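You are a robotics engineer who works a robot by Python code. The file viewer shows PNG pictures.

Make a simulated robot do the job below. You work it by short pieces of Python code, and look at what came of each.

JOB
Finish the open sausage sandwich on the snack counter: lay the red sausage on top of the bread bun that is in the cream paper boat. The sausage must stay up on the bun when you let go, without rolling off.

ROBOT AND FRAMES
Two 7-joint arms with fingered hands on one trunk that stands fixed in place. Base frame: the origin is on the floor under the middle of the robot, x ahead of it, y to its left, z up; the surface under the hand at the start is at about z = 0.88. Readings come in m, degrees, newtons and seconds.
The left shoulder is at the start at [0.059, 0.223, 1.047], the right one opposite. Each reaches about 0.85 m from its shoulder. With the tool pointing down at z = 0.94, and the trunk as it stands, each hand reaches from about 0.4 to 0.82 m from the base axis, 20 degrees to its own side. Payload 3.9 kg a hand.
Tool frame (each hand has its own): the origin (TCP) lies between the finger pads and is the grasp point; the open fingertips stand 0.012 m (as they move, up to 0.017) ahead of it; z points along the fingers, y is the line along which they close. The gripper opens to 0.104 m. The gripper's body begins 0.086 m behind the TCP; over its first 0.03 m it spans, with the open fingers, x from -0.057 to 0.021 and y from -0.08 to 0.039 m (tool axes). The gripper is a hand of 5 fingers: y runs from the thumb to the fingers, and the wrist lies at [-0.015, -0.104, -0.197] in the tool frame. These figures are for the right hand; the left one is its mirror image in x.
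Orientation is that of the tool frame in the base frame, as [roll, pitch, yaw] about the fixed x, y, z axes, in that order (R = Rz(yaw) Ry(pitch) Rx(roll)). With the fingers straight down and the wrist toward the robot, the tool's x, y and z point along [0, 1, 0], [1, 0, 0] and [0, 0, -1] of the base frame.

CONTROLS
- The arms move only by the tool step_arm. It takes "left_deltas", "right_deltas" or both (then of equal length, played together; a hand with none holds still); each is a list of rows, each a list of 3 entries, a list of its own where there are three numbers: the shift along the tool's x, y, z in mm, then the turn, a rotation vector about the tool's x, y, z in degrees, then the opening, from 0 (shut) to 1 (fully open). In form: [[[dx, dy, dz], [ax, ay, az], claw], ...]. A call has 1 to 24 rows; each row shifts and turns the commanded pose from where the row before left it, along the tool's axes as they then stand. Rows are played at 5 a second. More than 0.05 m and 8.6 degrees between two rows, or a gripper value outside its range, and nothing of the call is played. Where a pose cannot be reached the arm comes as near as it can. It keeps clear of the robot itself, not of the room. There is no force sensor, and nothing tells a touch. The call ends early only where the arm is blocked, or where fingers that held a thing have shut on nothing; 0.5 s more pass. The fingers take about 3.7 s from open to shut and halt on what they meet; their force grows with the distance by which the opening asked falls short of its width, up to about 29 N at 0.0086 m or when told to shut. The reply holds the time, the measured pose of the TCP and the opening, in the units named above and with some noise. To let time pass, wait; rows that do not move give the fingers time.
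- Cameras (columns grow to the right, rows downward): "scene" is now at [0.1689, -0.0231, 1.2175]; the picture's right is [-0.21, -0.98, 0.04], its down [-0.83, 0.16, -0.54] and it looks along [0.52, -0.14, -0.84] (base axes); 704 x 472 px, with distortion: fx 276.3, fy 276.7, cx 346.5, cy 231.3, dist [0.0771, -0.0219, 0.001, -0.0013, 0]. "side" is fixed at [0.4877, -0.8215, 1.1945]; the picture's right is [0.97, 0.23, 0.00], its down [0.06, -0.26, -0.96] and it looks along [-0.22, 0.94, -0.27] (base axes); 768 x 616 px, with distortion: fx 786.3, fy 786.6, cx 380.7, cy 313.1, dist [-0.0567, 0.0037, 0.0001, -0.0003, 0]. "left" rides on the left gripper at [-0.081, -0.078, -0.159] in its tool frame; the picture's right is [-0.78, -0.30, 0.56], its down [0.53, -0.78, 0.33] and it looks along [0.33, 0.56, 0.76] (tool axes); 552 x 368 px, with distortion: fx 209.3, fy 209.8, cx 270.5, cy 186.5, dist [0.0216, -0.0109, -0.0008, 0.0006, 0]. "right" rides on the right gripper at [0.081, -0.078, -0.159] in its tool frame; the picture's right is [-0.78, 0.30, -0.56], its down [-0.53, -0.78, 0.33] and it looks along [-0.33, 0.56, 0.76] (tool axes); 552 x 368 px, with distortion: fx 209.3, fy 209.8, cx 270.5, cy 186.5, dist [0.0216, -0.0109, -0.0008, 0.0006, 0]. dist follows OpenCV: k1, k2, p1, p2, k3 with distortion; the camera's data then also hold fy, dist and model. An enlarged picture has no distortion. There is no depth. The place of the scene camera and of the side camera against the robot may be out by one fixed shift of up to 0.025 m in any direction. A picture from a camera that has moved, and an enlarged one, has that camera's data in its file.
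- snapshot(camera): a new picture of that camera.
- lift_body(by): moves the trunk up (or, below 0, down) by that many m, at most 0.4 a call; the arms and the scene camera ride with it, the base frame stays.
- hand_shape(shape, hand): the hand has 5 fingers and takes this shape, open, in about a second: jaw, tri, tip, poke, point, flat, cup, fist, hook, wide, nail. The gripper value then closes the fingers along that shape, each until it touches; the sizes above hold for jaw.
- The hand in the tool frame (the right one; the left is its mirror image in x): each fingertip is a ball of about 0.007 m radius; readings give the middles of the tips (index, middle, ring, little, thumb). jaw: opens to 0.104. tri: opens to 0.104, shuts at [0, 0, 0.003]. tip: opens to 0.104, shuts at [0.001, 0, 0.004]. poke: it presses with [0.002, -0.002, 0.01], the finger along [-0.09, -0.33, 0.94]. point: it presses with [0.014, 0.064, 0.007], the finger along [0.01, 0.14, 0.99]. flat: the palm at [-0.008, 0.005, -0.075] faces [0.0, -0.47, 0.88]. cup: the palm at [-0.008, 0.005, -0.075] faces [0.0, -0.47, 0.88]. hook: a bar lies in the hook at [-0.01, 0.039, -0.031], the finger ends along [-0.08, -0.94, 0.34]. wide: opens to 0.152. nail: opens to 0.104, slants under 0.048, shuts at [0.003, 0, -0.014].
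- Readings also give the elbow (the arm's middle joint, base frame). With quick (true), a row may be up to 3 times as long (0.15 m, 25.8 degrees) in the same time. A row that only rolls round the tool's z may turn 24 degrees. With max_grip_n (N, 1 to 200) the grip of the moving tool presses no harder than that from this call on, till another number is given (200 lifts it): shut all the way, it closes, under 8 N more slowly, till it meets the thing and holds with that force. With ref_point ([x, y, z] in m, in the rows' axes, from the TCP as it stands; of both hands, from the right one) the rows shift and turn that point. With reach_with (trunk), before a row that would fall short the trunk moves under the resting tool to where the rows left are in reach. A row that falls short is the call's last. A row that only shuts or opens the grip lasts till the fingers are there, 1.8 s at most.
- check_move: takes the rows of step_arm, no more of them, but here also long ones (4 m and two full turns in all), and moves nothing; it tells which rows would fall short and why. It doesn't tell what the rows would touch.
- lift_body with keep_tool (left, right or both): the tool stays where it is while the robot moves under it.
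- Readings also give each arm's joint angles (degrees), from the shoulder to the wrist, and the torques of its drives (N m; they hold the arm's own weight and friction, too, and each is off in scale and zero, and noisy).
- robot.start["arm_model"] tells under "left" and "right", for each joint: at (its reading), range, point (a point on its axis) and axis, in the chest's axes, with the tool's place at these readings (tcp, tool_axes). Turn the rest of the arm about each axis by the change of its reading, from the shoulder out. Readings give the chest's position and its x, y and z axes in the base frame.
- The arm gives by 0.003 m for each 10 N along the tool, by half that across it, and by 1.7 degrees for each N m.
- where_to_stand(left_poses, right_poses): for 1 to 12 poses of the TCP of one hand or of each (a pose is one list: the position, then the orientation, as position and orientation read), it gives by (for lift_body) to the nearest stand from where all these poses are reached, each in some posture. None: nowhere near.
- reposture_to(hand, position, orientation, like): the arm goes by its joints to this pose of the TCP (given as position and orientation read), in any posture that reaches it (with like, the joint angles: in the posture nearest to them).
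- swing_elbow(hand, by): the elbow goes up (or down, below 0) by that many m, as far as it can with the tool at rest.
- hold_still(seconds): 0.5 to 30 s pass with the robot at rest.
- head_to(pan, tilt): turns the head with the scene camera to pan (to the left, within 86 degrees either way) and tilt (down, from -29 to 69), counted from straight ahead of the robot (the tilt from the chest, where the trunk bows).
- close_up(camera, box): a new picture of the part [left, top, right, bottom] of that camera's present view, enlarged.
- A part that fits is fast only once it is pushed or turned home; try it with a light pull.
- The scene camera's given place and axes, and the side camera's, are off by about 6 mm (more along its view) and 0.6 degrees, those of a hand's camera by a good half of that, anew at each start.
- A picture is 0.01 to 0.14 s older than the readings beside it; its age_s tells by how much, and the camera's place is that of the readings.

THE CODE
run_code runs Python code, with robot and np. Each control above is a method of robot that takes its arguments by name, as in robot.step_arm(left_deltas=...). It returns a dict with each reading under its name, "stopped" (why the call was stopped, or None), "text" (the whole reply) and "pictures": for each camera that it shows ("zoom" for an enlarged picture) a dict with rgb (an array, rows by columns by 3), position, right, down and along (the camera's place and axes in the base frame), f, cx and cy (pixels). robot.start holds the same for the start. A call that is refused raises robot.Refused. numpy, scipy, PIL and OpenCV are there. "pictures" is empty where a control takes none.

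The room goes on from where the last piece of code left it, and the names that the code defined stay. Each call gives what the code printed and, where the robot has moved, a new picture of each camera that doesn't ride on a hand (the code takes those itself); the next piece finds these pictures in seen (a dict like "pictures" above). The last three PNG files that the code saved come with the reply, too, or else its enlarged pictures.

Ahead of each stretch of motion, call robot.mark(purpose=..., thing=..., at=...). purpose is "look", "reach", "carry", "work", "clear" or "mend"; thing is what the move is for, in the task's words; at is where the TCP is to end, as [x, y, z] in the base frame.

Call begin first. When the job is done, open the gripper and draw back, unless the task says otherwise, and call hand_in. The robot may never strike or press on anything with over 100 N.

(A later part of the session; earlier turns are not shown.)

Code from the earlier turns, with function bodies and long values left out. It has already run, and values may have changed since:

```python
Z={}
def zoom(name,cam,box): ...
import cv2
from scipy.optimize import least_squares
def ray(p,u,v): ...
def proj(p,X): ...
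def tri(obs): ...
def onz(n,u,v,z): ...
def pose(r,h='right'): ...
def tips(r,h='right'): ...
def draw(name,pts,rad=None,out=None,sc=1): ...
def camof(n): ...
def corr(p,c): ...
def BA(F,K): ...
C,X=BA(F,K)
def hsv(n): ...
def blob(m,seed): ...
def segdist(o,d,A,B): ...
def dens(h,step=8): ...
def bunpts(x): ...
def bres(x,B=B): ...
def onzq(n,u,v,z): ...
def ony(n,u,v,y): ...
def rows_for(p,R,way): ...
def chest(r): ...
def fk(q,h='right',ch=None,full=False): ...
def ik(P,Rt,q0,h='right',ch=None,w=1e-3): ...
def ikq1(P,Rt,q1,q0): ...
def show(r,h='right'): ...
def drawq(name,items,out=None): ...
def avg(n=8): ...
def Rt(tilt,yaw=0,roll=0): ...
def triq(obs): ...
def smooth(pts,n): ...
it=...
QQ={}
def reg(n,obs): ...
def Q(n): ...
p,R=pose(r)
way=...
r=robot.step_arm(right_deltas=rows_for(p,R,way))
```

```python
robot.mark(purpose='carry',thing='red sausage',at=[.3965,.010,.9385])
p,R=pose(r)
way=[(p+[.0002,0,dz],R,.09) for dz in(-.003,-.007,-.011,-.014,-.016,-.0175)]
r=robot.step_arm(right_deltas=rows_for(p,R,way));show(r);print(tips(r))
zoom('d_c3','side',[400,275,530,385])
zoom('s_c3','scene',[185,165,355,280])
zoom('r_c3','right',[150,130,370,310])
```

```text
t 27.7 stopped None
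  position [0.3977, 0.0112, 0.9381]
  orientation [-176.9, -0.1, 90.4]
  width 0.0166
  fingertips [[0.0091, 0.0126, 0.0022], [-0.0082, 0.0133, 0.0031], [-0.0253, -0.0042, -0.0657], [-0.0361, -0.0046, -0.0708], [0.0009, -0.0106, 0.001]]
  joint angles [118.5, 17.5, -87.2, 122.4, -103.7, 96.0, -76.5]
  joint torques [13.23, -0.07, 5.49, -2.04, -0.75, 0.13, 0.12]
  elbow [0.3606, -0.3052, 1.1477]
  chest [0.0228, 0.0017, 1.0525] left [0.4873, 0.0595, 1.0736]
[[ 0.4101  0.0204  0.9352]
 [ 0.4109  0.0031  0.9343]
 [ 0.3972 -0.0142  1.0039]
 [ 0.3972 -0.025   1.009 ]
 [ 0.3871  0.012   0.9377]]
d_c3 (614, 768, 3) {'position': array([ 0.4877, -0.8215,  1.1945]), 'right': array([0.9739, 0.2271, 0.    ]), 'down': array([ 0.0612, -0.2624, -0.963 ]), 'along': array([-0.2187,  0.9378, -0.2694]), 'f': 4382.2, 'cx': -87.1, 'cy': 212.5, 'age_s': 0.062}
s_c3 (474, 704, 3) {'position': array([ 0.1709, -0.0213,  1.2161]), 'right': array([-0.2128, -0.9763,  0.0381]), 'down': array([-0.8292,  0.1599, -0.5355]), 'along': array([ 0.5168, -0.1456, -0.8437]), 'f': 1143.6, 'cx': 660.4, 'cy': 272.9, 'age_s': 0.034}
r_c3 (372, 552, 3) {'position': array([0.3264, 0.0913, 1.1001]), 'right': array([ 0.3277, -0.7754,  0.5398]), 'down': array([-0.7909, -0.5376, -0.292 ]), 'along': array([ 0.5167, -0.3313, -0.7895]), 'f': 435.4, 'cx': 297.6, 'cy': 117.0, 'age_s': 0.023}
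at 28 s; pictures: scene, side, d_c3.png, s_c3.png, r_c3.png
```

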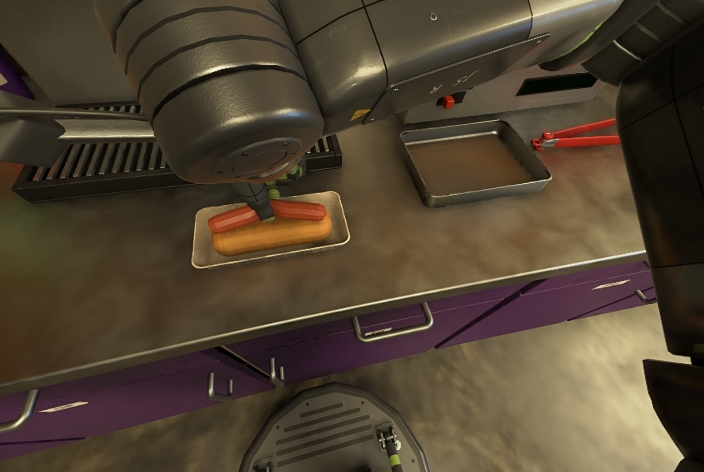

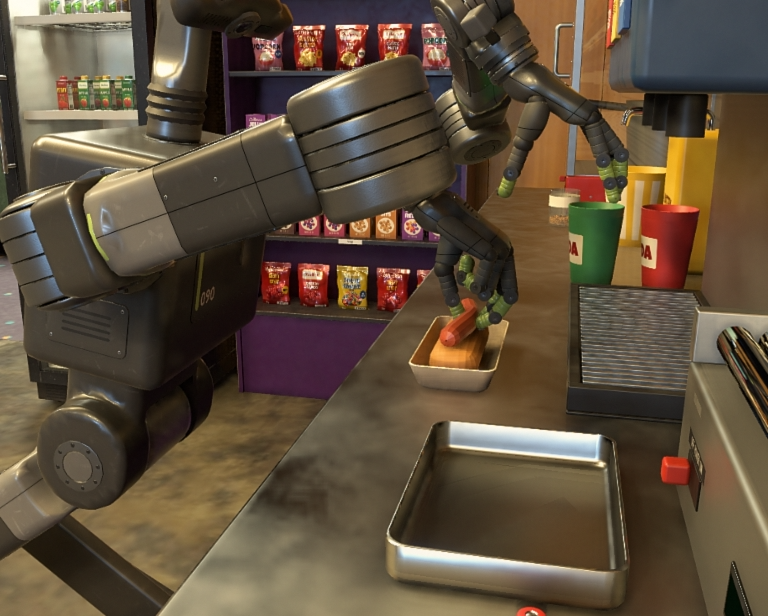

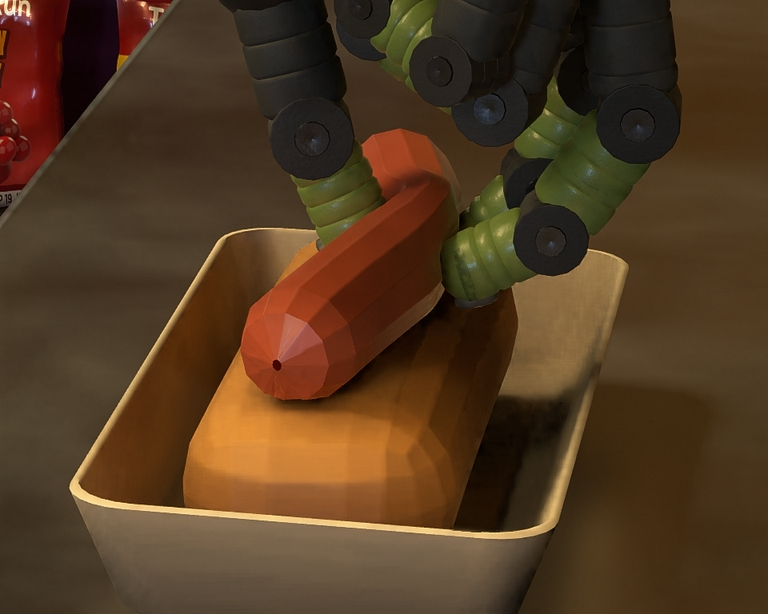

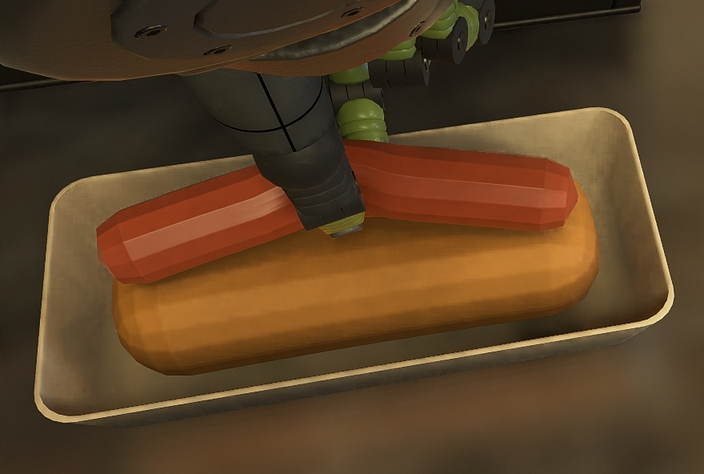

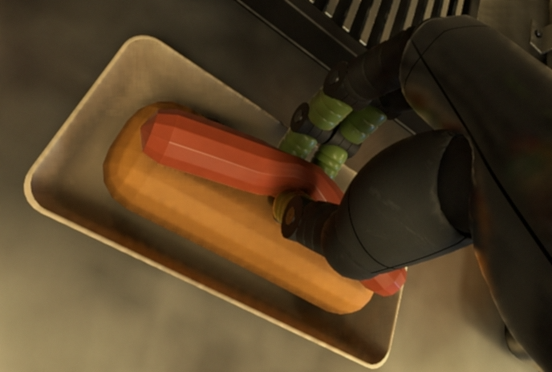

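```python
robot.mark(purpose='clear',thing='red sausage',at=[.397,.011,.938])
p,R=pose(r)
way=[(p+[dx,0,0],R,g) for dx,g in((-.0003,.125),(-.0006,.16),(-.001,.195),(-.001,.23),(-.001,.27),(-.001,.31),(-.001,.36),(-.001,.41))]
r=robot.step_arm(right_deltas=rows_for(p,R,way));show(r);print(tips(r))
zoom('d_c4','side',[400,275,530,385])
zoom('s_c4','scene',[185,165,355,280])
zoom('r_c4','right',[150,130,370,310])
```

```text
t 30.3 stopped None
  position [0.3962, 0.0103, 0.9381]
  orientation [-177.0, -0.2, 90.4]
  width 0.0418
  fingertips [[0.0082, 0.028, 0.0033], [-0.0086, 0.0283, 0.0036], [-0.0251, -0.0075, -0.0561], [-0.0361, -0.0082, -0.0614], [-0.0008, -0.029, 0.0032]]
  joint angles [118.5, 17.5, -87.1, 122.6, -103.6, 96.1, -76.2]
  joint torques [13.85, 0.24, 5.49, -1.66, -0.76, 0.19, 0.11]
  elbow [0.3606, -0.3052, 1.1477]
  chest [0.0228, 0.0017, 1.0525] left [0.4874, 0.0595, 1.0736]
[[ 0.4239  0.0187  0.9334]
 [ 0.4243  0.0019  0.933 ]
 [ 0.3918 -0.015   0.9944]
 [ 0.3915 -0.026   0.9997]
 [ 0.3671  0.0093  0.9364]]
d_c4 (614, 768, 3) {'position': array([ 0.4877, -0.8215,  1.1945]), 'right': array([0.9739, 0.2271, 0.    ]), 'down': array([ 0.0612, -0.2624, -0.963 ]), 'along': array([-0.2187,  0.9378, -0.2694]), 'f': 4382.2, 'cx': -87.1, 'cy': 212.5, 'age_s': 0.063}
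s_c4 (474, 704, 3) {'position': array([ 0.1709, -0.0212,  1.2161]), 'right': array([-0.2128, -0.9763,  0.0381]), 'down': array([-0.8292,  0.1598, -0.5355]), 'along': array([ 0.5168, -0.1456, -0.8436]), 'f': 1143.6, 'cx': 660.4, 'cy': 272.9, 'age_s': 0.035}
r_c4 (372, 552, 3) {'position': array([0.3266, 0.0909, 1.1011]), 'right': array([ 0.3283, -0.7769,  0.5373]), 'down': array([-0.7915, -0.5367, -0.2922]), 'along': array([ 0.5154, -0.3294, -0.7911]), 'f': 435.4, 'cx': 297.6, 'cy': 117.0, 'age_s': 0.024}
at 30 s; pictures: scene, side, d_c4.png, s_c4.png, r_c4.png
```

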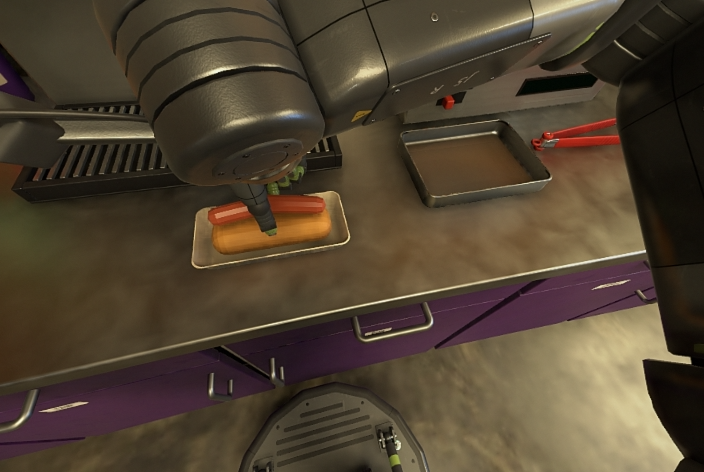

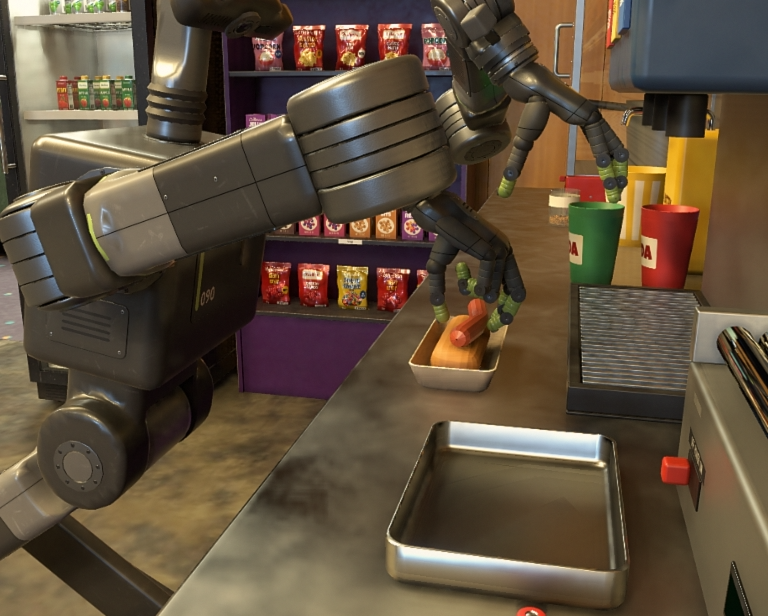

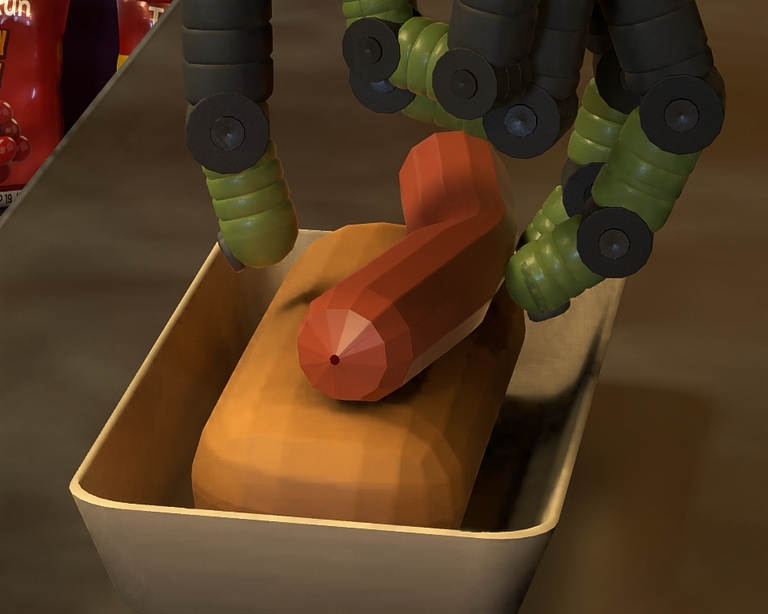

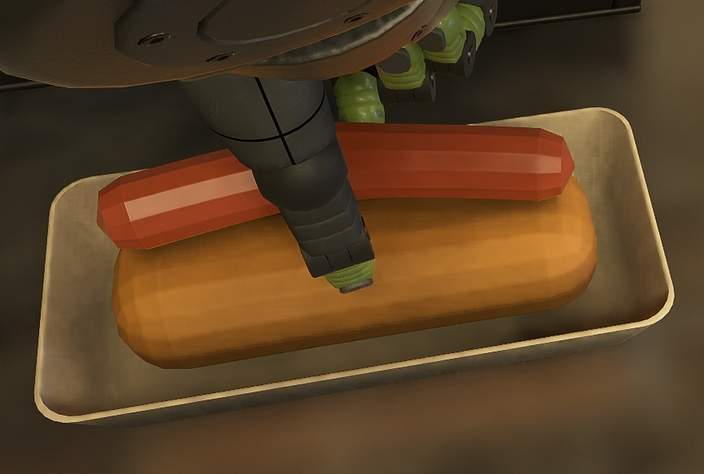

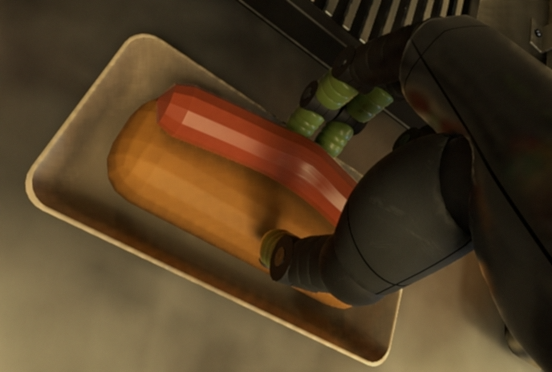

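```python
zoom('d_c5','side',[425,292,505,372])
zoom('r_c5','right',[215,150,325,260])
zoom('l_c5','left',[310,220,545,368])
for n,L in(('d_c3',[((242,345),-.047),((356,345),-.047),((460,215),.011),((400,130),.07),((355,150),.068)]),('d_c4',[((298,345),-.047),((412,345),-.047),((519,230),.011),((406,235),.011),((450,132),.07),((400,175),.068)])):
    for uv,y in L: print(n,uv,ony(n,*uv,y))
```

```text
d_c5 (614, 768, 3) {'position': array([ 0.4877, -0.8215,  1.1945]), 'right': array([0.9739, 0.2271, 0.    ]), 'down': array([ 0.0612, -0.2624, -0.963 ]), 'along': array([-0.2187,  0.9378, -0.2694]), 'f': 6031.9, 'cx': -263.8, 'cy': 162.1, 'age_s': 0.063}
r_c5 (372, 552, 3) {'position': array([0.3266, 0.0909, 1.1011]), 'right': array([ 0.3283, -0.7769,  0.5373]), 'down': array([-0.7915, -0.5367, -0.2922]), 'along': array([ 0.5154, -0.3294, -0.7911]), 'f': 711.3, 'cx': 277.6, 'cy': 123.5, 'age_s': 0.024}
l_c5 (372, 552, 3) {'position': array([ 0.4076, -0.0221,  1.2325]), 'right': array([-0.2975, -0.7759, -0.5564]), 'down': array([-0.7777,  0.5349, -0.3303]), 'along': array([ 0.5538,  0.3344, -0.7625]), 'f': 482.6, 'cx': -90.1, 'cy': -64.8, 'age_s': 0.031}
d_c3 (242, 345) [ 0.3743 -0.047   0.9316]
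d_c3 (356, 345) [ 0.3957 -0.047   0.9333]
d_c3 (460, 215) [0.4081 0.011  0.9435]
d_c3 (400, 130) [0.3887 0.07   0.9447]
d_c3 (355, 150) [0.3796 0.068  0.9402]
d_c4 (298, 345) [ 0.3848 -0.047   0.9324]
d_c4 (412, 345) [ 0.4061 -0.047   0.9341]
d_c4 (519, 230) [0.4198 0.011  0.9412]
d_c4 (406, 235) [0.3976 0.011  0.9386]
d_c4 (450, 132) [0.3993 0.07   0.9449]
d_c4 (400, 175) [0.3893 0.068  0.9354]
at 30 s; pictures: d_c5.png, r_c5.png, l_c5.png
```

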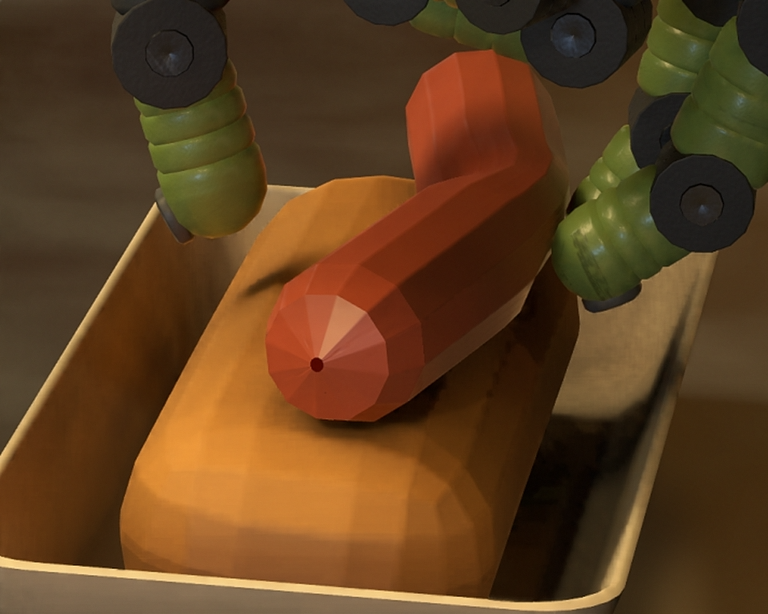

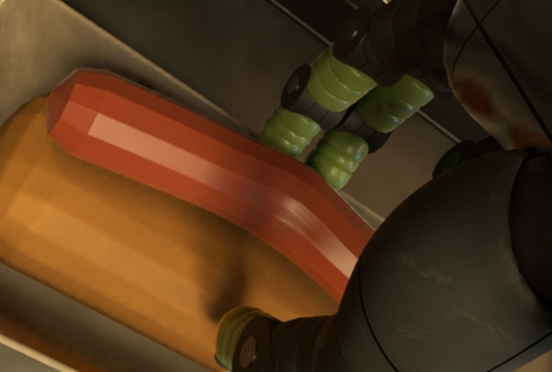

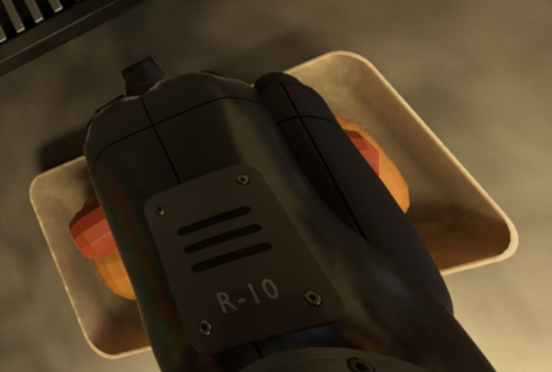

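```python
robot.mark(purpose='mend',thing='red sausage',at=[.3945,.010,.938])
p,R=pose(r)
way=[(p+[dx,0,dz],R,g) for dx,dz,g in((.0024,0,.36),(.005,0,.31),(.0075,0,.26),(.010,0,.21),(.0115,0,.18),(.012,0,.15),(.012,0,.15),(.0115,.0005,.15),(.009,.0012,.15),(.006,.0015,.15),(.003,.0015,.15),(.0005,.001,.15),(-.001,.0005,.15),(-.0017,0,.15))]
r=robot.step_arm(right_deltas=rows_for(p,R,way));show(r);print(tips(r))
zoom('d_c6','side',[425,292,505,372])
zoom('s_c6','scene',[185,165,355,280])
zoom('r_c6','right',[150,130,370,310])
```

```text
t 33.9 stopped None
  position [0.3956, 0.0106, 0.9391]
  orientation [-177.0, -0.2, 90.4]
  width 0.0131
  fingertips [[0.0079, 0.0134, 0.0028], [-0.0089, 0.0136, 0.0045], [-0.0251, -0.0073, -0.0573], [-0.0358, -0.0077, -0.0624], [0.0002, -0.0157, 0.0032]]
  joint angles [118.5, 17.4, -86.9, 122.6, -103.5, 96.2, -76.2]
  joint torques [13.72, 0.1, 5.68, -0.9, -0.43, 0.17, 0.1]
  elbow [0.3585, -0.2998, 1.1488]
  chest [0.0229, 0.0017, 1.0525] left [0.4874, 0.0595, 1.0736]
[[ 0.4088  0.0186  0.9356]
 [ 0.409   0.0018  0.9339]
 [ 0.3915 -0.0147  0.9966]
 [ 0.3914 -0.0254  1.0017]
 [ 0.3798  0.0107  0.9367]]
d_c6 (614, 768, 3) {'position': array([ 0.4877, -0.8215,  1.1945]), 'right': array([0.9739, 0.2271, 0.    ]), 'down': array([ 0.0612, -0.2624, -0.963 ]), 'along': array([-0.2187,  0.9378, -0.2694]), 'f': 6031.9, 'cx': -263.8, 'cy': 162.1, 'age_s': 0.065}
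s_c6 (474, 704, 3) {'position': array([ 0.1709, -0.0212,  1.2161]), 'right': array([-0.2128, -0.9763,  0.0381]), 'down': array([-0.8293,  0.1598, -0.5355]), 'along': array([ 0.5167, -0.1456, -0.8437]), 'f': 1143.6, 'cx': 660.4, 'cy': 272.9, 'age_s': 0.037}
r_c6 (372, 552, 3) {'position': array([0.3256, 0.0921, 1.1022]), 'right': array([ 0.329 , -0.7753,  0.5391]), 'down': array([-0.7905, -0.5384, -0.2918]), 'along': array([ 0.5166, -0.3301, -0.7901]), 'f': 435.4, 'cx': 297.6, 'cy': 117.0, 'age_s': 0.025}
at 34 s; pictures: scene, side, d_c6.png, s_c6.png, r_c6.png
```

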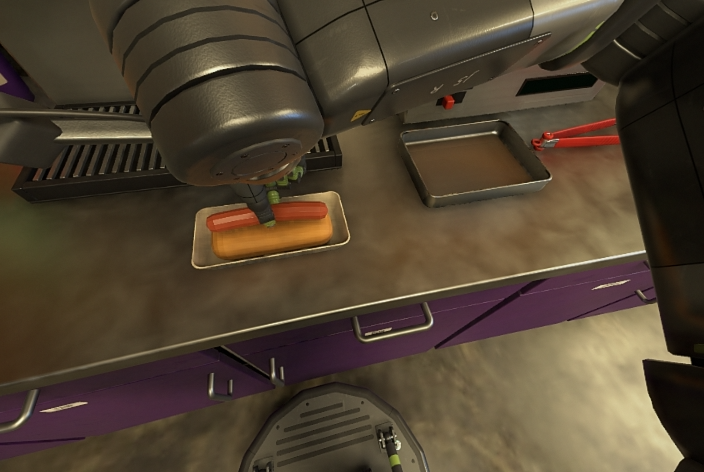

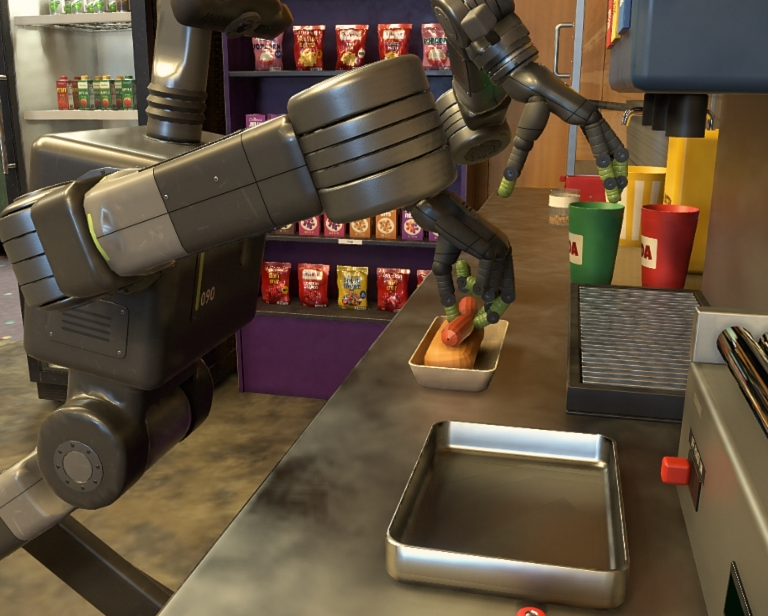

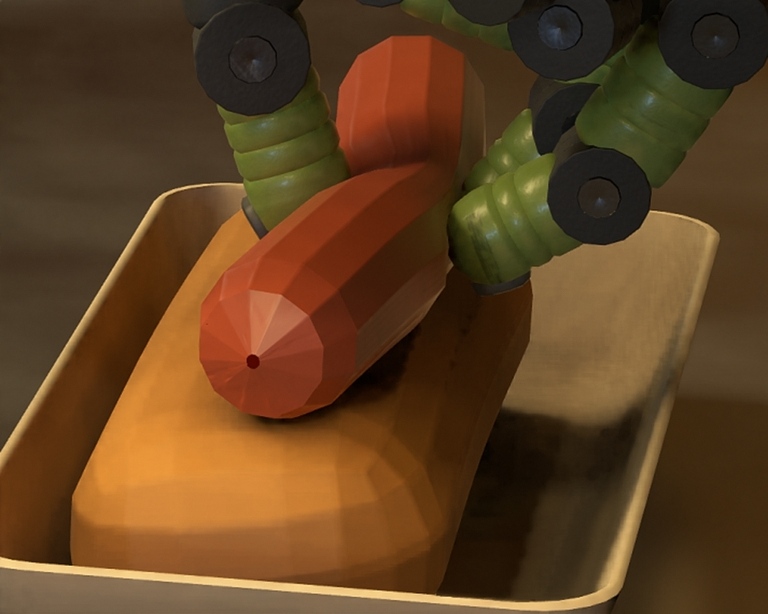

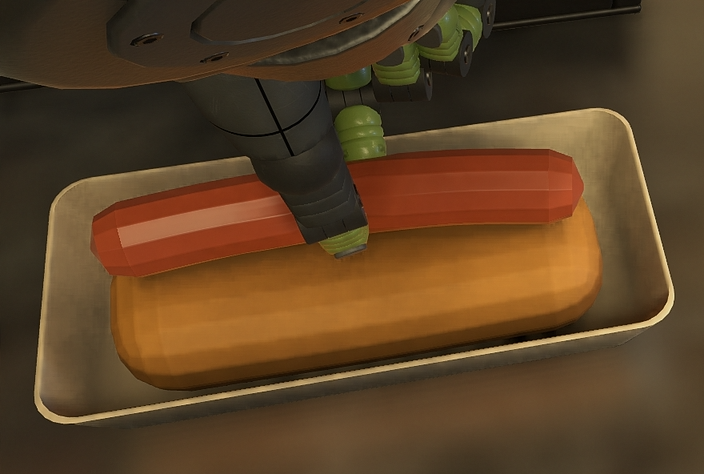

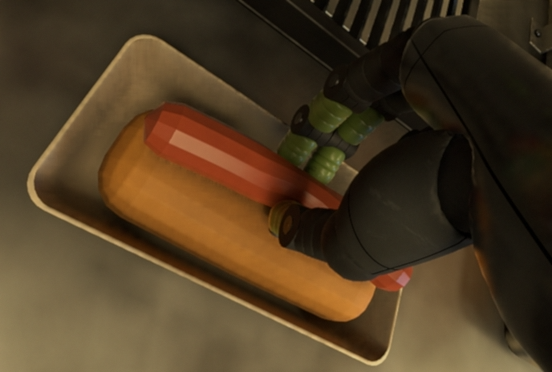

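```python
robot.mark(purpose='mend',thing='red sausage',at=[.386,.010,.938])
p,R=pose(r)
way=[(p+[dx,0,dz],R,.15) for dx,dz in((0,.003),(0,.007),(-.001,.011),(-.004,.013),(-.007,.013),(-.009,.0125),(-.010,.012))]
r=robot.step_arm(right_deltas=rows_for(p,R,way));show(r);print(tips(r))
zoom('d_c7','side',[420,292,500,372])
zoom('s_c7','scene',[185,165,355,280])
zoom('r_c7','right',[150,130,370,310])
```

```text
t 35.7 stopped None
  position [0.3849, 0.0113, 0.9506]
  orientation [-177.0, -0.2, 90.4]
  width 0.0152
  fingertips [[0.0085, 0.0148, 0.0043], [-0.0092, 0.0137, 0.0041], [-0.0245, -0.0063, -0.0559], [-0.0368, -0.0076, -0.0621], [0.0002, -0.0157, 0.0032]]
  joint angles [119.9, 17.2, -85.2, 123.6, -101.1, 97.6, -75.1]
  joint torques [12.72, -0.28, 5.2, -1.69, -0.75, 0.15, 0.11]
  elbow [0.3603, -0.3019, 1.1546]
  chest [0.0228, 0.0017, 1.0525] left [0.4874, 0.0595, 1.0736]
[[ 0.3994  0.0199  0.9456]
 [ 0.3984  0.0022  0.9458]
 [ 0.3817 -0.0134  1.0067]
 [ 0.3808 -0.0257  1.0129]
 [ 0.3691  0.0114  0.9482]]
d_c7 (614, 768, 3) {'position': array([ 0.4877, -0.8215,  1.1945]), 'right': array([0.9739, 0.2271, 0.    ]), 'down': array([ 0.0612, -0.2624, -0.963 ]), 'along': array([-0.2187,  0.9378, -0.2694]), 'f': 6031.9, 'cx': -225.3, 'cy': 162.1, 'age_s': 0.082}
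s_c7 (474, 704, 3) {'position': array([ 0.1708, -0.0213,  1.2161]), 'right': array([-0.2128, -0.9763,  0.0381]), 'down': array([-0.8292,  0.1599, -0.5356]), 'along': array([ 0.5168, -0.1456, -0.8436]), 'f': 1143.6, 'cx': 660.4, 'cy': 272.9, 'age_s': 0.021}
r_c7 (372, 552, 3) {'position': array([0.3148, 0.0903, 1.1127]), 'right': array([ 0.3286, -0.7758,  0.5387]), 'down': array([-0.7904, -0.5381, -0.2929]), 'along': array([ 0.5171, -0.3295, -0.79  ]), 'f': 435.4, 'cx': 297.6, 'cy': 117.0, 'age_s': 0.043}
at 36 s; pictures: scene, side, d_c7.png, s_c7.png, r_c7.png
```

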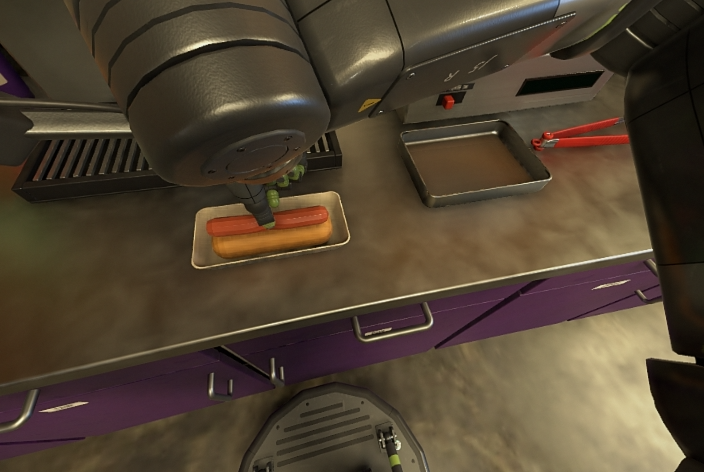

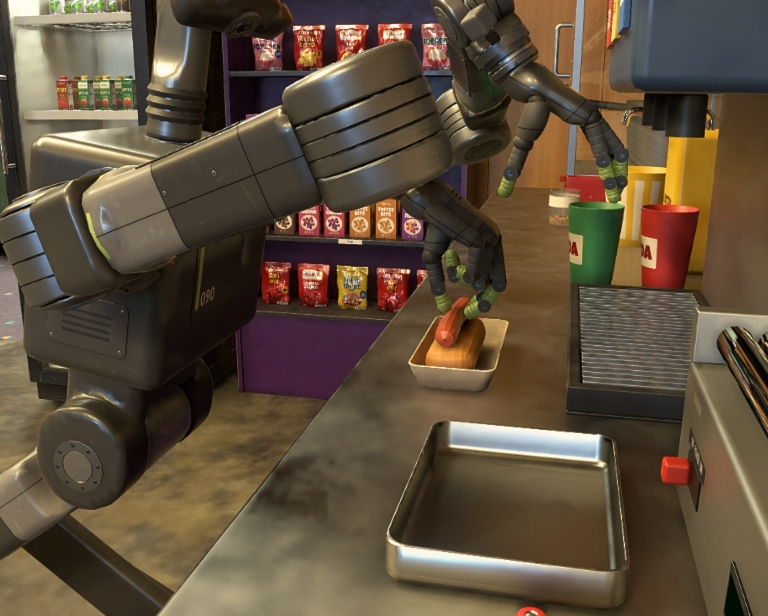

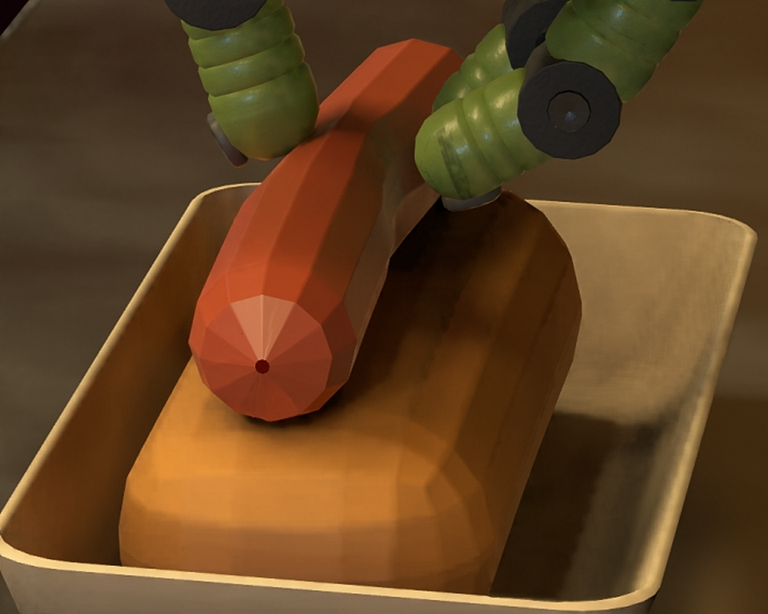

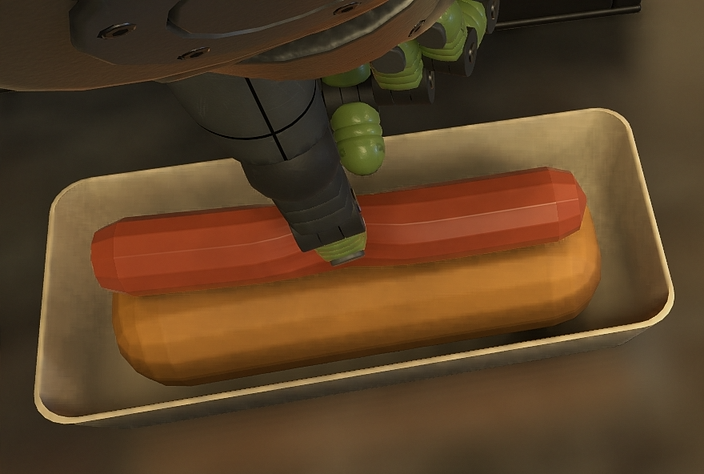

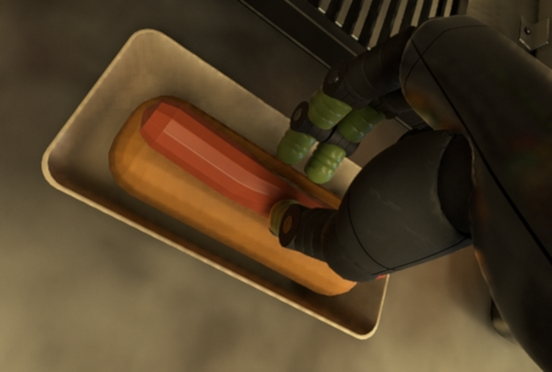

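```python
for uv,y in[((190,345),-.052),((357,345),-.052),((400,205),.011),((335,128),.011),((290,152),-.002),((245,205),-.02),((388,270),-.015),((414,39),.074)]: print(uv,ony('d_c7',*uv,y))
print('bun',[ony('d_c7',*uv,y) for uv,y in[((119,530),-.046),((581,305),.068),((495,575),-.04)]])
for uv in[(238,440),(337,440),(400,450)]: print(uv,onzq('d_c7',*uv,.9235))
T7=tips(r)
zoom('d_c8','side',[430,290,485,335])
zoom('r_c8','right',[215,165,325,275])
zoom('s_c8','scene',[240,195,300,240])
```

```text
(190, 345) [ 0.3699 -0.052   0.9327]
(357, 345) [ 0.3926 -0.052   0.9345]
(400, 205) [0.3899 0.011  0.9363]
(335, 128) [0.3801 0.011  0.9471]
(290, 152) [ 0.3756 -0.002   0.9467]
(245, 205) [ 0.372  -0.02    0.9436]
(388, 270) [ 0.3918 -0.015   0.9342]
(414, 39) [0.3834 0.074  0.9448]
bun [array([ 0.3597, -0.046 ,  0.9033]), array([0.4114, 0.068 , 0.9059]), array([ 0.4111, -0.04  ,  0.8992])]
(238, 440) [ 0.3785 -0.0634  0.9235]
(337, 440) [ 0.3914 -0.0601  0.9235]
(400, 450) [ 0.4001 -0.0622  0.9235]
d_c8 (614, 768, 3) {'position': array([ 0.4877, -0.8215,  1.1945]), 'right': array([0.9739, 0.2271, 0.    ]), 'down': array([ 0.0612, -0.2624, -0.963 ]), 'along': array([-0.2187,  0.9378, -0.2694]), 'f': 10722.2, 'cx': -664.6, 'cy': 315.7, 'age_s': 0.082}
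r_c8 (372, 552, 3) {'position': array([0.3148, 0.0903, 1.1127]), 'right': array([ 0.3286, -0.7758,  0.5387]), 'down': array([-0.7904, -0.5381, -0.2929]), 'along': array([ 0.5171, -0.3295, -0.79  ]), 'f': 711.8, 'cx': 277.7, 'cy': 72.7, 'age_s': 0.043}
s_c8 (474, 704, 3) {'position': array([ 0.1708, -0.0213,  1.2161]), 'right': array([-0.2128, -0.9763,  0.0381]), 'down': array([-0.8292,  0.1599, -0.5356]), 'along': array([ 0.5168, -0.1456, -0.8436]), 'f': 2923.1, 'cx': 1153.7, 'cy': 382.1, 'age_s': 0.021}
at 36 s; pictures: d_c8.png, r_c8.png, s_c8.png
```

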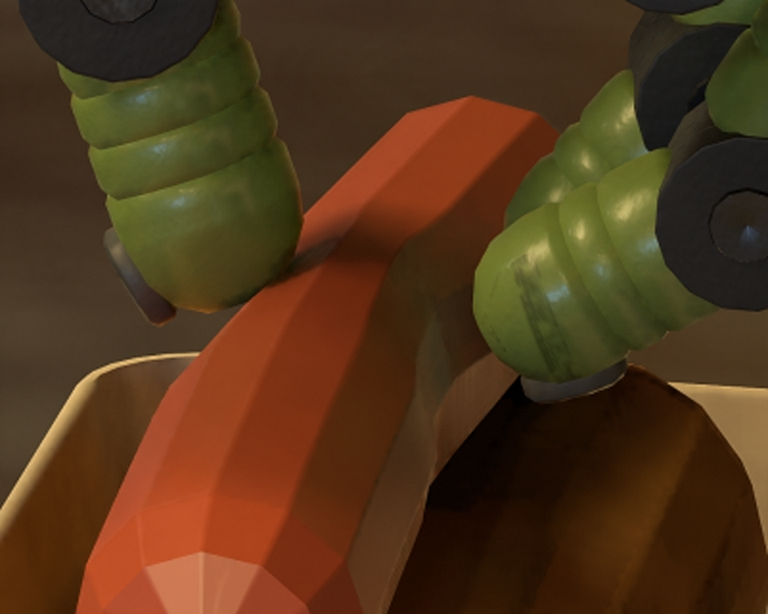

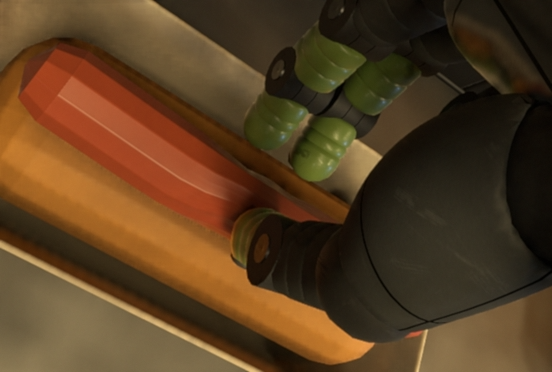

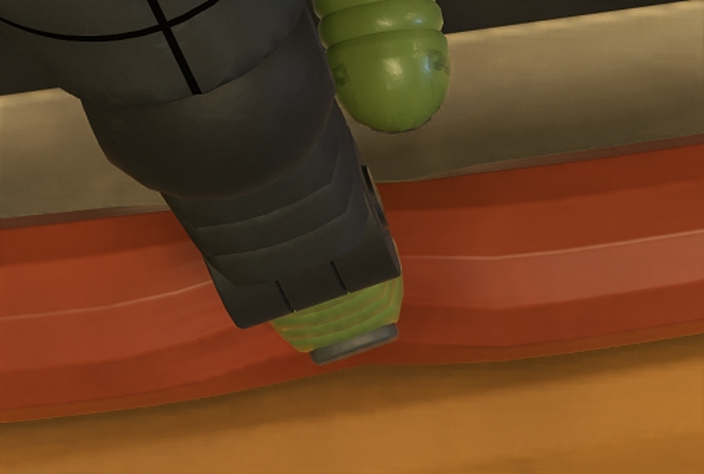

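```python
robot.mark(purpose='clear',thing='red sausage',at=[.385,.011,.942])
p,R=pose(r)
way=[(p+[dx,0,dz],R,g) for dx,dz,g in((0,0,.19),(0,0,.23),(0,-.0015,.27),(0,-.0035,.31),(0,-.006,.36),(0,-.0085,.36))]
r=robot.step_arm(right_deltas=rows_for(p,R,way));show(r);print(tips(r))
zoom('d_c9','side',[420,292,500,372])
zoom('s_c9','scene',[185,165,355,280])
zoom('r_c9','right',[215,165,325,275])
```

```text
t 37.6 stopped None
  position [0.3859, 0.0113, 0.9425]
  orientation [-177.0, -0.2, 90.4]
  width 0.0357
  fingertips [[0.0088, 0.0251, 0.0041], [-0.0077, 0.0264, 0.0038], [-0.0245, -0.0063, -0.0559], [-0.0368, -0.0076, -0.0621], [-0.0004, -0.0257, 0.0025]]
  joint angles [119.2, 16.9, -86.1, 123.9, -102.2, 97.2, -74.5]
  joint torques [13.08, -0.21, 5.39, -1.62, -0.79, 0.11, 0.13]
  elbow [0.3578, -0.2988, 1.1557]
  chest [0.0228, 0.0017, 1.0525] left [0.4874, 0.0595, 1.0736]
[[ 0.4107  0.0203  0.9371]
 [ 0.4121  0.0038  0.9373]
 [ 0.3827 -0.0134  0.9986]
 [ 0.3818 -0.0257  1.0048]
 [ 0.3601  0.0107  0.9413]]
d_c9 (614, 768, 3) {'position': array([ 0.4877, -0.8215,  1.1945]), 'right': array([0.9739, 0.2271, 0.    ]), 'down': array([ 0.0612, -0.2624, -0.963 ]), 'along': array([-0.2187,  0.9378, -0.2694]), 'f': 6031.9, 'cx': -225.3, 'cy': 162.1, 'age_s': 0.1}
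s_c9 (474, 704, 3) {'position': array([ 0.1708, -0.0212,  1.2161]), 'right': array([-0.2128, -0.9763,  0.0381]), 'down': array([-0.8292,  0.1598, -0.5355]), 'along': array([ 0.5168, -0.1456, -0.8436]), 'f': 1143.6, 'cx': 660.4, 'cy': 272.9, 'age_s': 0.038}
r_c9 (372, 552, 3) {'position': array([0.3149, 0.092 , 1.1057]), 'right': array([ 0.3287, -0.7763,  0.5379]), 'down': array([-0.7906, -0.5377, -0.293 ]), 'along': array([ 0.5167, -0.3289, -0.7905]), 'f': 711.8, 'cx': 277.7, 'cy': 72.7, 'age_s': 0.027}
at 38 s; pictures: scene, side, d_c9.png, s_c9.png, r_c9.png
```

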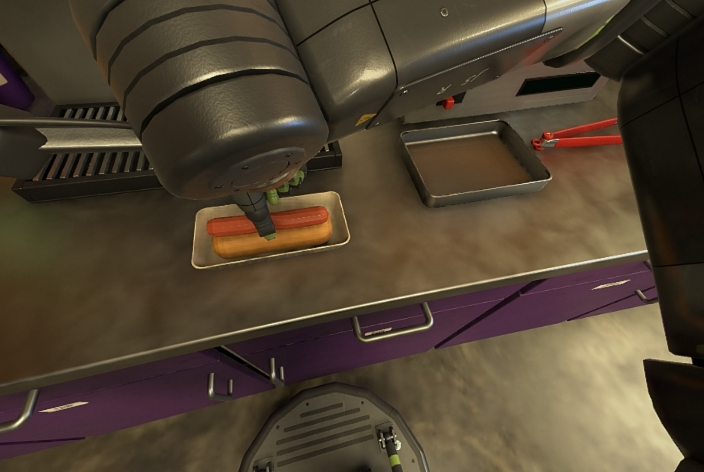

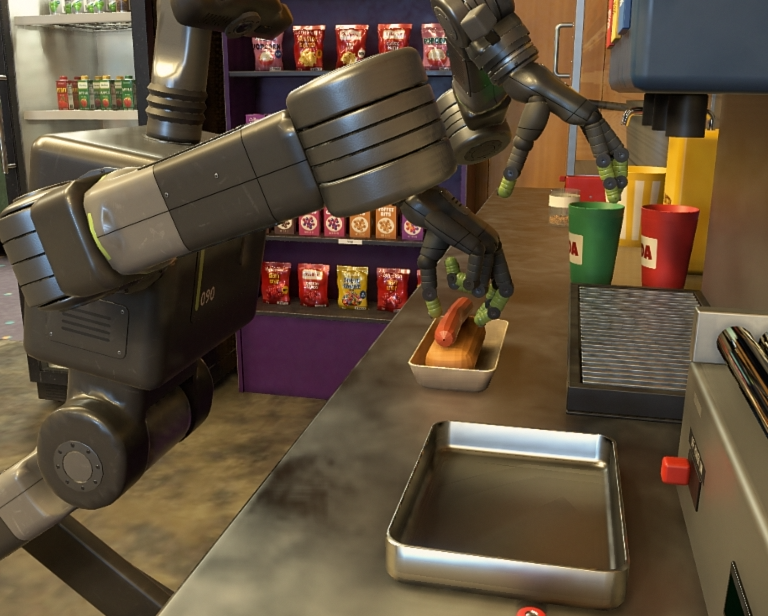

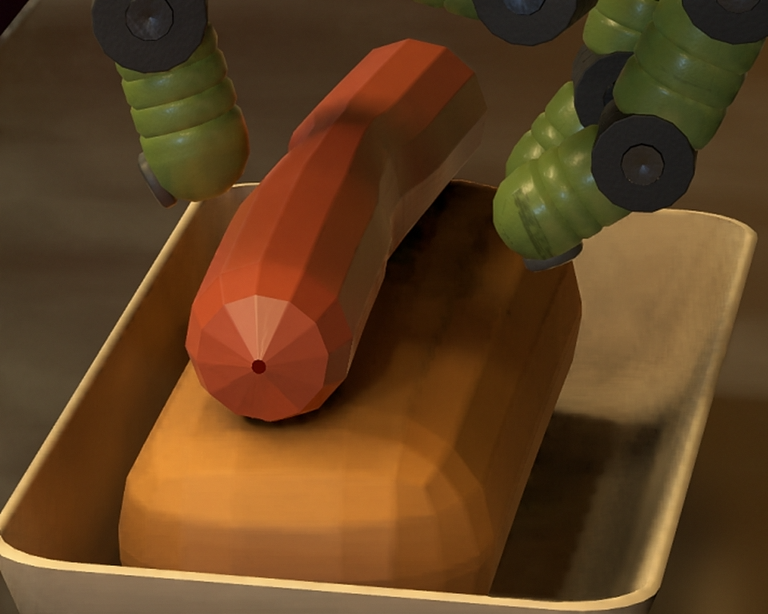

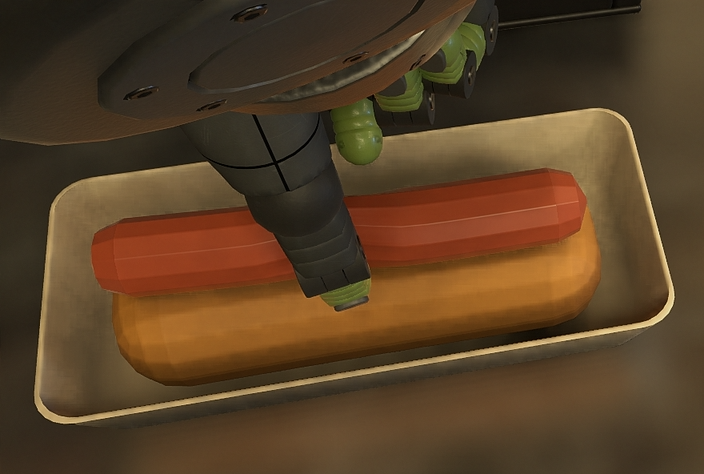

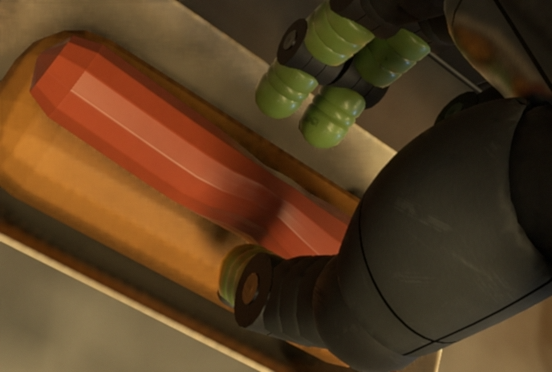

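```python
def pole(n,c=(258,366),w=40):
    g=Z[n]['rgb'][...,0].astype(np.float32);g=cv2.GaussianBlur(g,(0,0),3)
    sub=g[c[1]-25:c[1]+25,c[0]-w:c[0]+w];m=np.clip(sub.min()+25-sub,0,None);yy,xx=np.indices(m.shape)
    return (m*xx).sum()/m.sum()+c[0]-w,(m*yy).sum()/m.sum()+c[1]-25
print(pole('d_c7'),pole('d_c9'))
for i in range(2):
    r=robot.hold_still(seconds=2)
    zoom(f'd_h{i}','side',[420,292,500,372]);print(r['time'],pole(f'd_h{i}'))
```

```text
(np.float64(262.5550899646378), np.float64(367.50487058821585)) (np.float64(259.1311955112786), np.float64(367.62426655315676))
d_h0 (614, 768, 3) {'position': array([ 0.4877, -0.8215,  1.1945]), 'right': array([0.9739, 0.2271, 0.    ]), 'down': array([ 0.0612, -0.2624, -0.963 ]), 'along': array([-0.2187,  0.9378, -0.2694]), 'f': 6031.9, 'cx': -225.3, 'cy': 162.1, 'age_s': 0.1}
39.6 (np.float64(259.18177134784577), np.float64(367.66566405275034))
d_h1 (614, 768, 3) {'position': array([ 0.4877, -0.8215,  1.1945]), 'right': array([0.9739, 0.2271, 0.    ]), 'down': array([ 0.0612, -0.2624, -0.963 ]), 'along': array([-0.2187,  0.9378, -0.2694]), 'f': 6031.9, 'cx': -225.3, 'cy': 162.1, 'age_s': 0.101}
41.6 (np.float64(259.1392565906691), np.float64(367.6084437284712))
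at 42 s; pictures: scene, side, d_h0.png, d_h1.png
```

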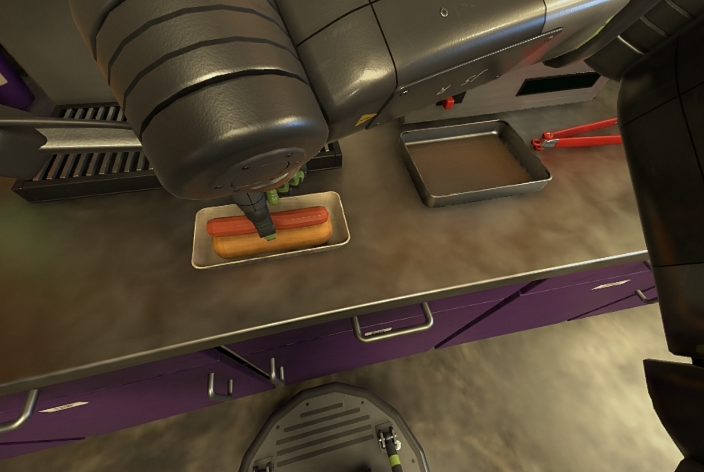

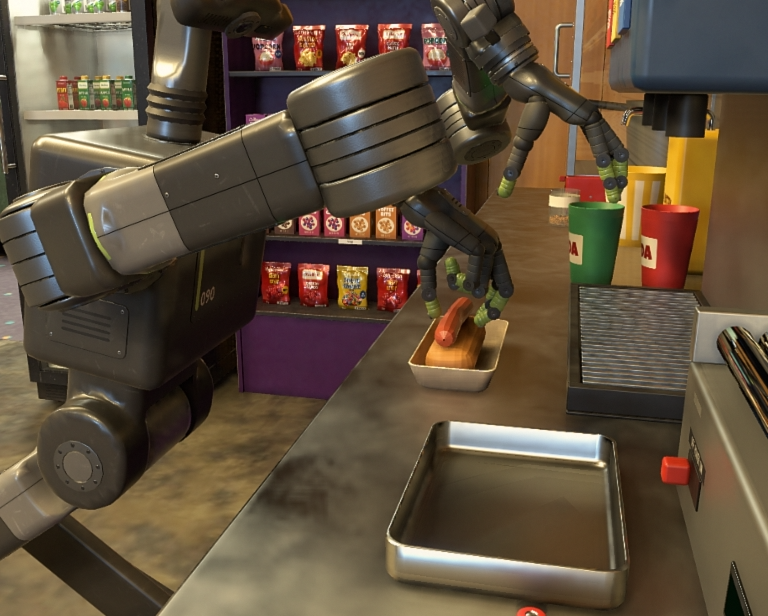

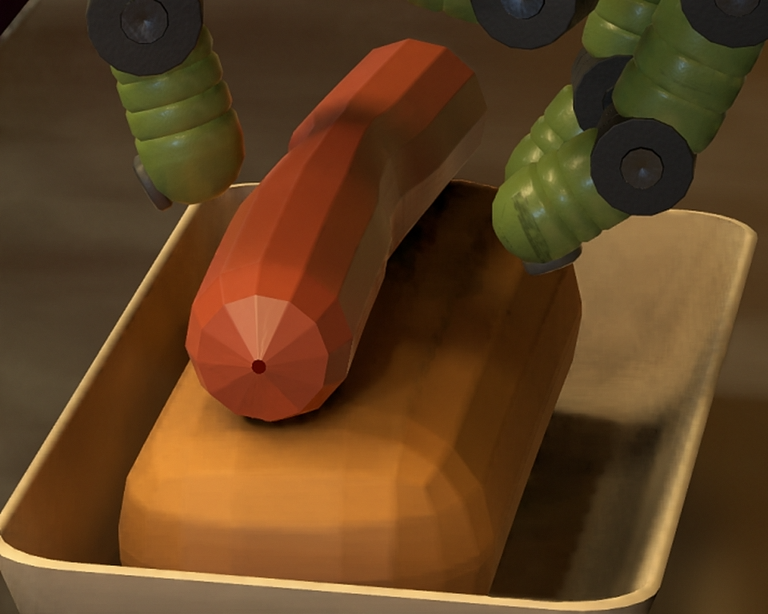

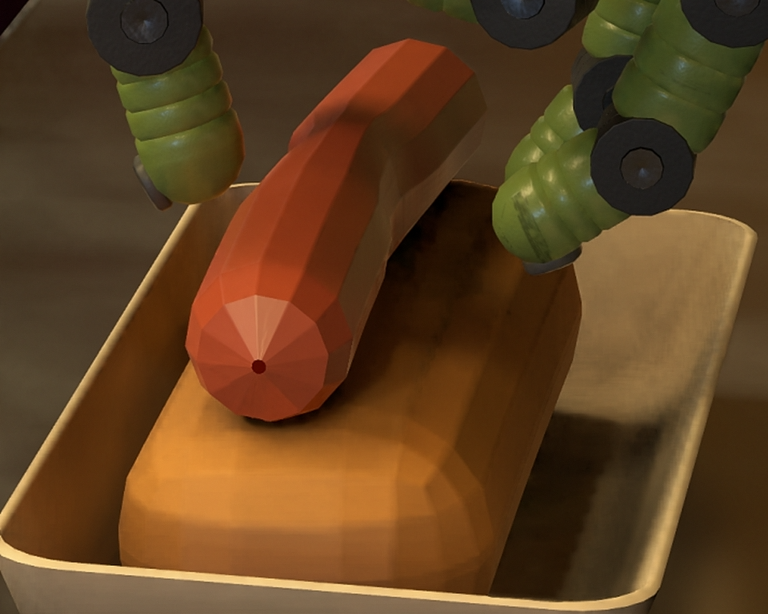

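```python
p,R=pose(r)
P,u=smooth([p,p+[-.001,0,.022],[.386,-.02,.987],[.395,-.10,1.015],[.405,-.19,1.03]],14)
way=[(Pi,R,min(1,.36+.05*(i+1))) for i,Pi in enumerate(P)];rows=rows_for(p,R,way)
c=robot.check_move(right_deltas=rows);print(c['text'])
if 'every row is in reach' in c['text']:
    robot.mark(purpose='clear',thing='red sausage',at=[.405,-.19,1.03])
    r=robot.step_arm(right_deltas=rows);show(r)
    zoom('d_end','side',[420,292,500,372]);print(pole('d_end'))
    zoom('s_end','scene',[185,165,355,280])
    zoom('l_end','left',[310,220,545,368])
```

```text
every row is in reach
right fingertips at the last pose, as now bent (base frame): [[0.428, -0.181, 1.025], [0.429, -0.198, 1.025], [0.399, -0.215, 1.087], [0.399, -0.227, 1.093], [0.376, -0.19, 1.029]]
t 45.7 stopped None
  position [0.4034, -0.1896, 1.0307]
  orientation [-176.9, -0.2, 90.3]
  width 0.1033
  fingertips [[0.0086, 0.0581, 0.0026], [-0.0096, 0.0586, 0.0041], [-0.0245, -0.0063, -0.0559], [-0.0368, -0.0076, -0.0621], [0.0004, -0.0593, 0.0028]]
  joint angles [123.4, 55.8, -74.8, 128.4, -90.5, 98.5, -108.4]
  joint torques [11.08, -3.39, 5.26, -2.68, -0.63, -0.1, 0.07]
  elbow [0.2394, -0.4827, 1.1302]
  chest [0.0215, 0.0001, 1.0541] left [0.4868, 0.0586, 1.0731]
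d_end (614, 768, 3) {'position': array([ 0.4877, -0.8215,  1.1945]), 'right': array([0.9739, 0.2271, 0.    ]), 'down': array([ 0.0612, -0.2624, -0.963 ]), 'along': array([-0.2187,  0.9378, -0.2694]), 'f': 6031.9, 'cx': -225.3, 'cy': 162.1, 'age_s': 0.07}
(np.float64(259.32922272568334), np.float64(367.8894155617469))
s_end (474, 704, 3) {'position': array([ 0.1692, -0.0226,  1.2183]), 'right': array([-0.2129, -0.9764,  0.0364]), 'down': array([-0.8277,  0.1604, -0.5378]), 'along': array([ 0.5193, -0.1447, -0.8423]), 'f': 1143.6, 'cx': 660.4, 'cy': 272.9, 'age_s': 0.041}
l_end (372, 552, 3) {'position': array([ 0.4076, -0.0224,  1.2318]), 'right': array([-0.2959, -0.7756, -0.5576]), 'down': array([-0.7779,  0.5345, -0.3306]), 'along': array([ 0.5545,  0.3359, -0.7614]), 'f': 482.6, 'cx': -90.1, 'cy': -64.8, 'age_s': 0.037}
at 46 s; pictures: scene, side, d_end.png, s_end.png, l_end.png
```

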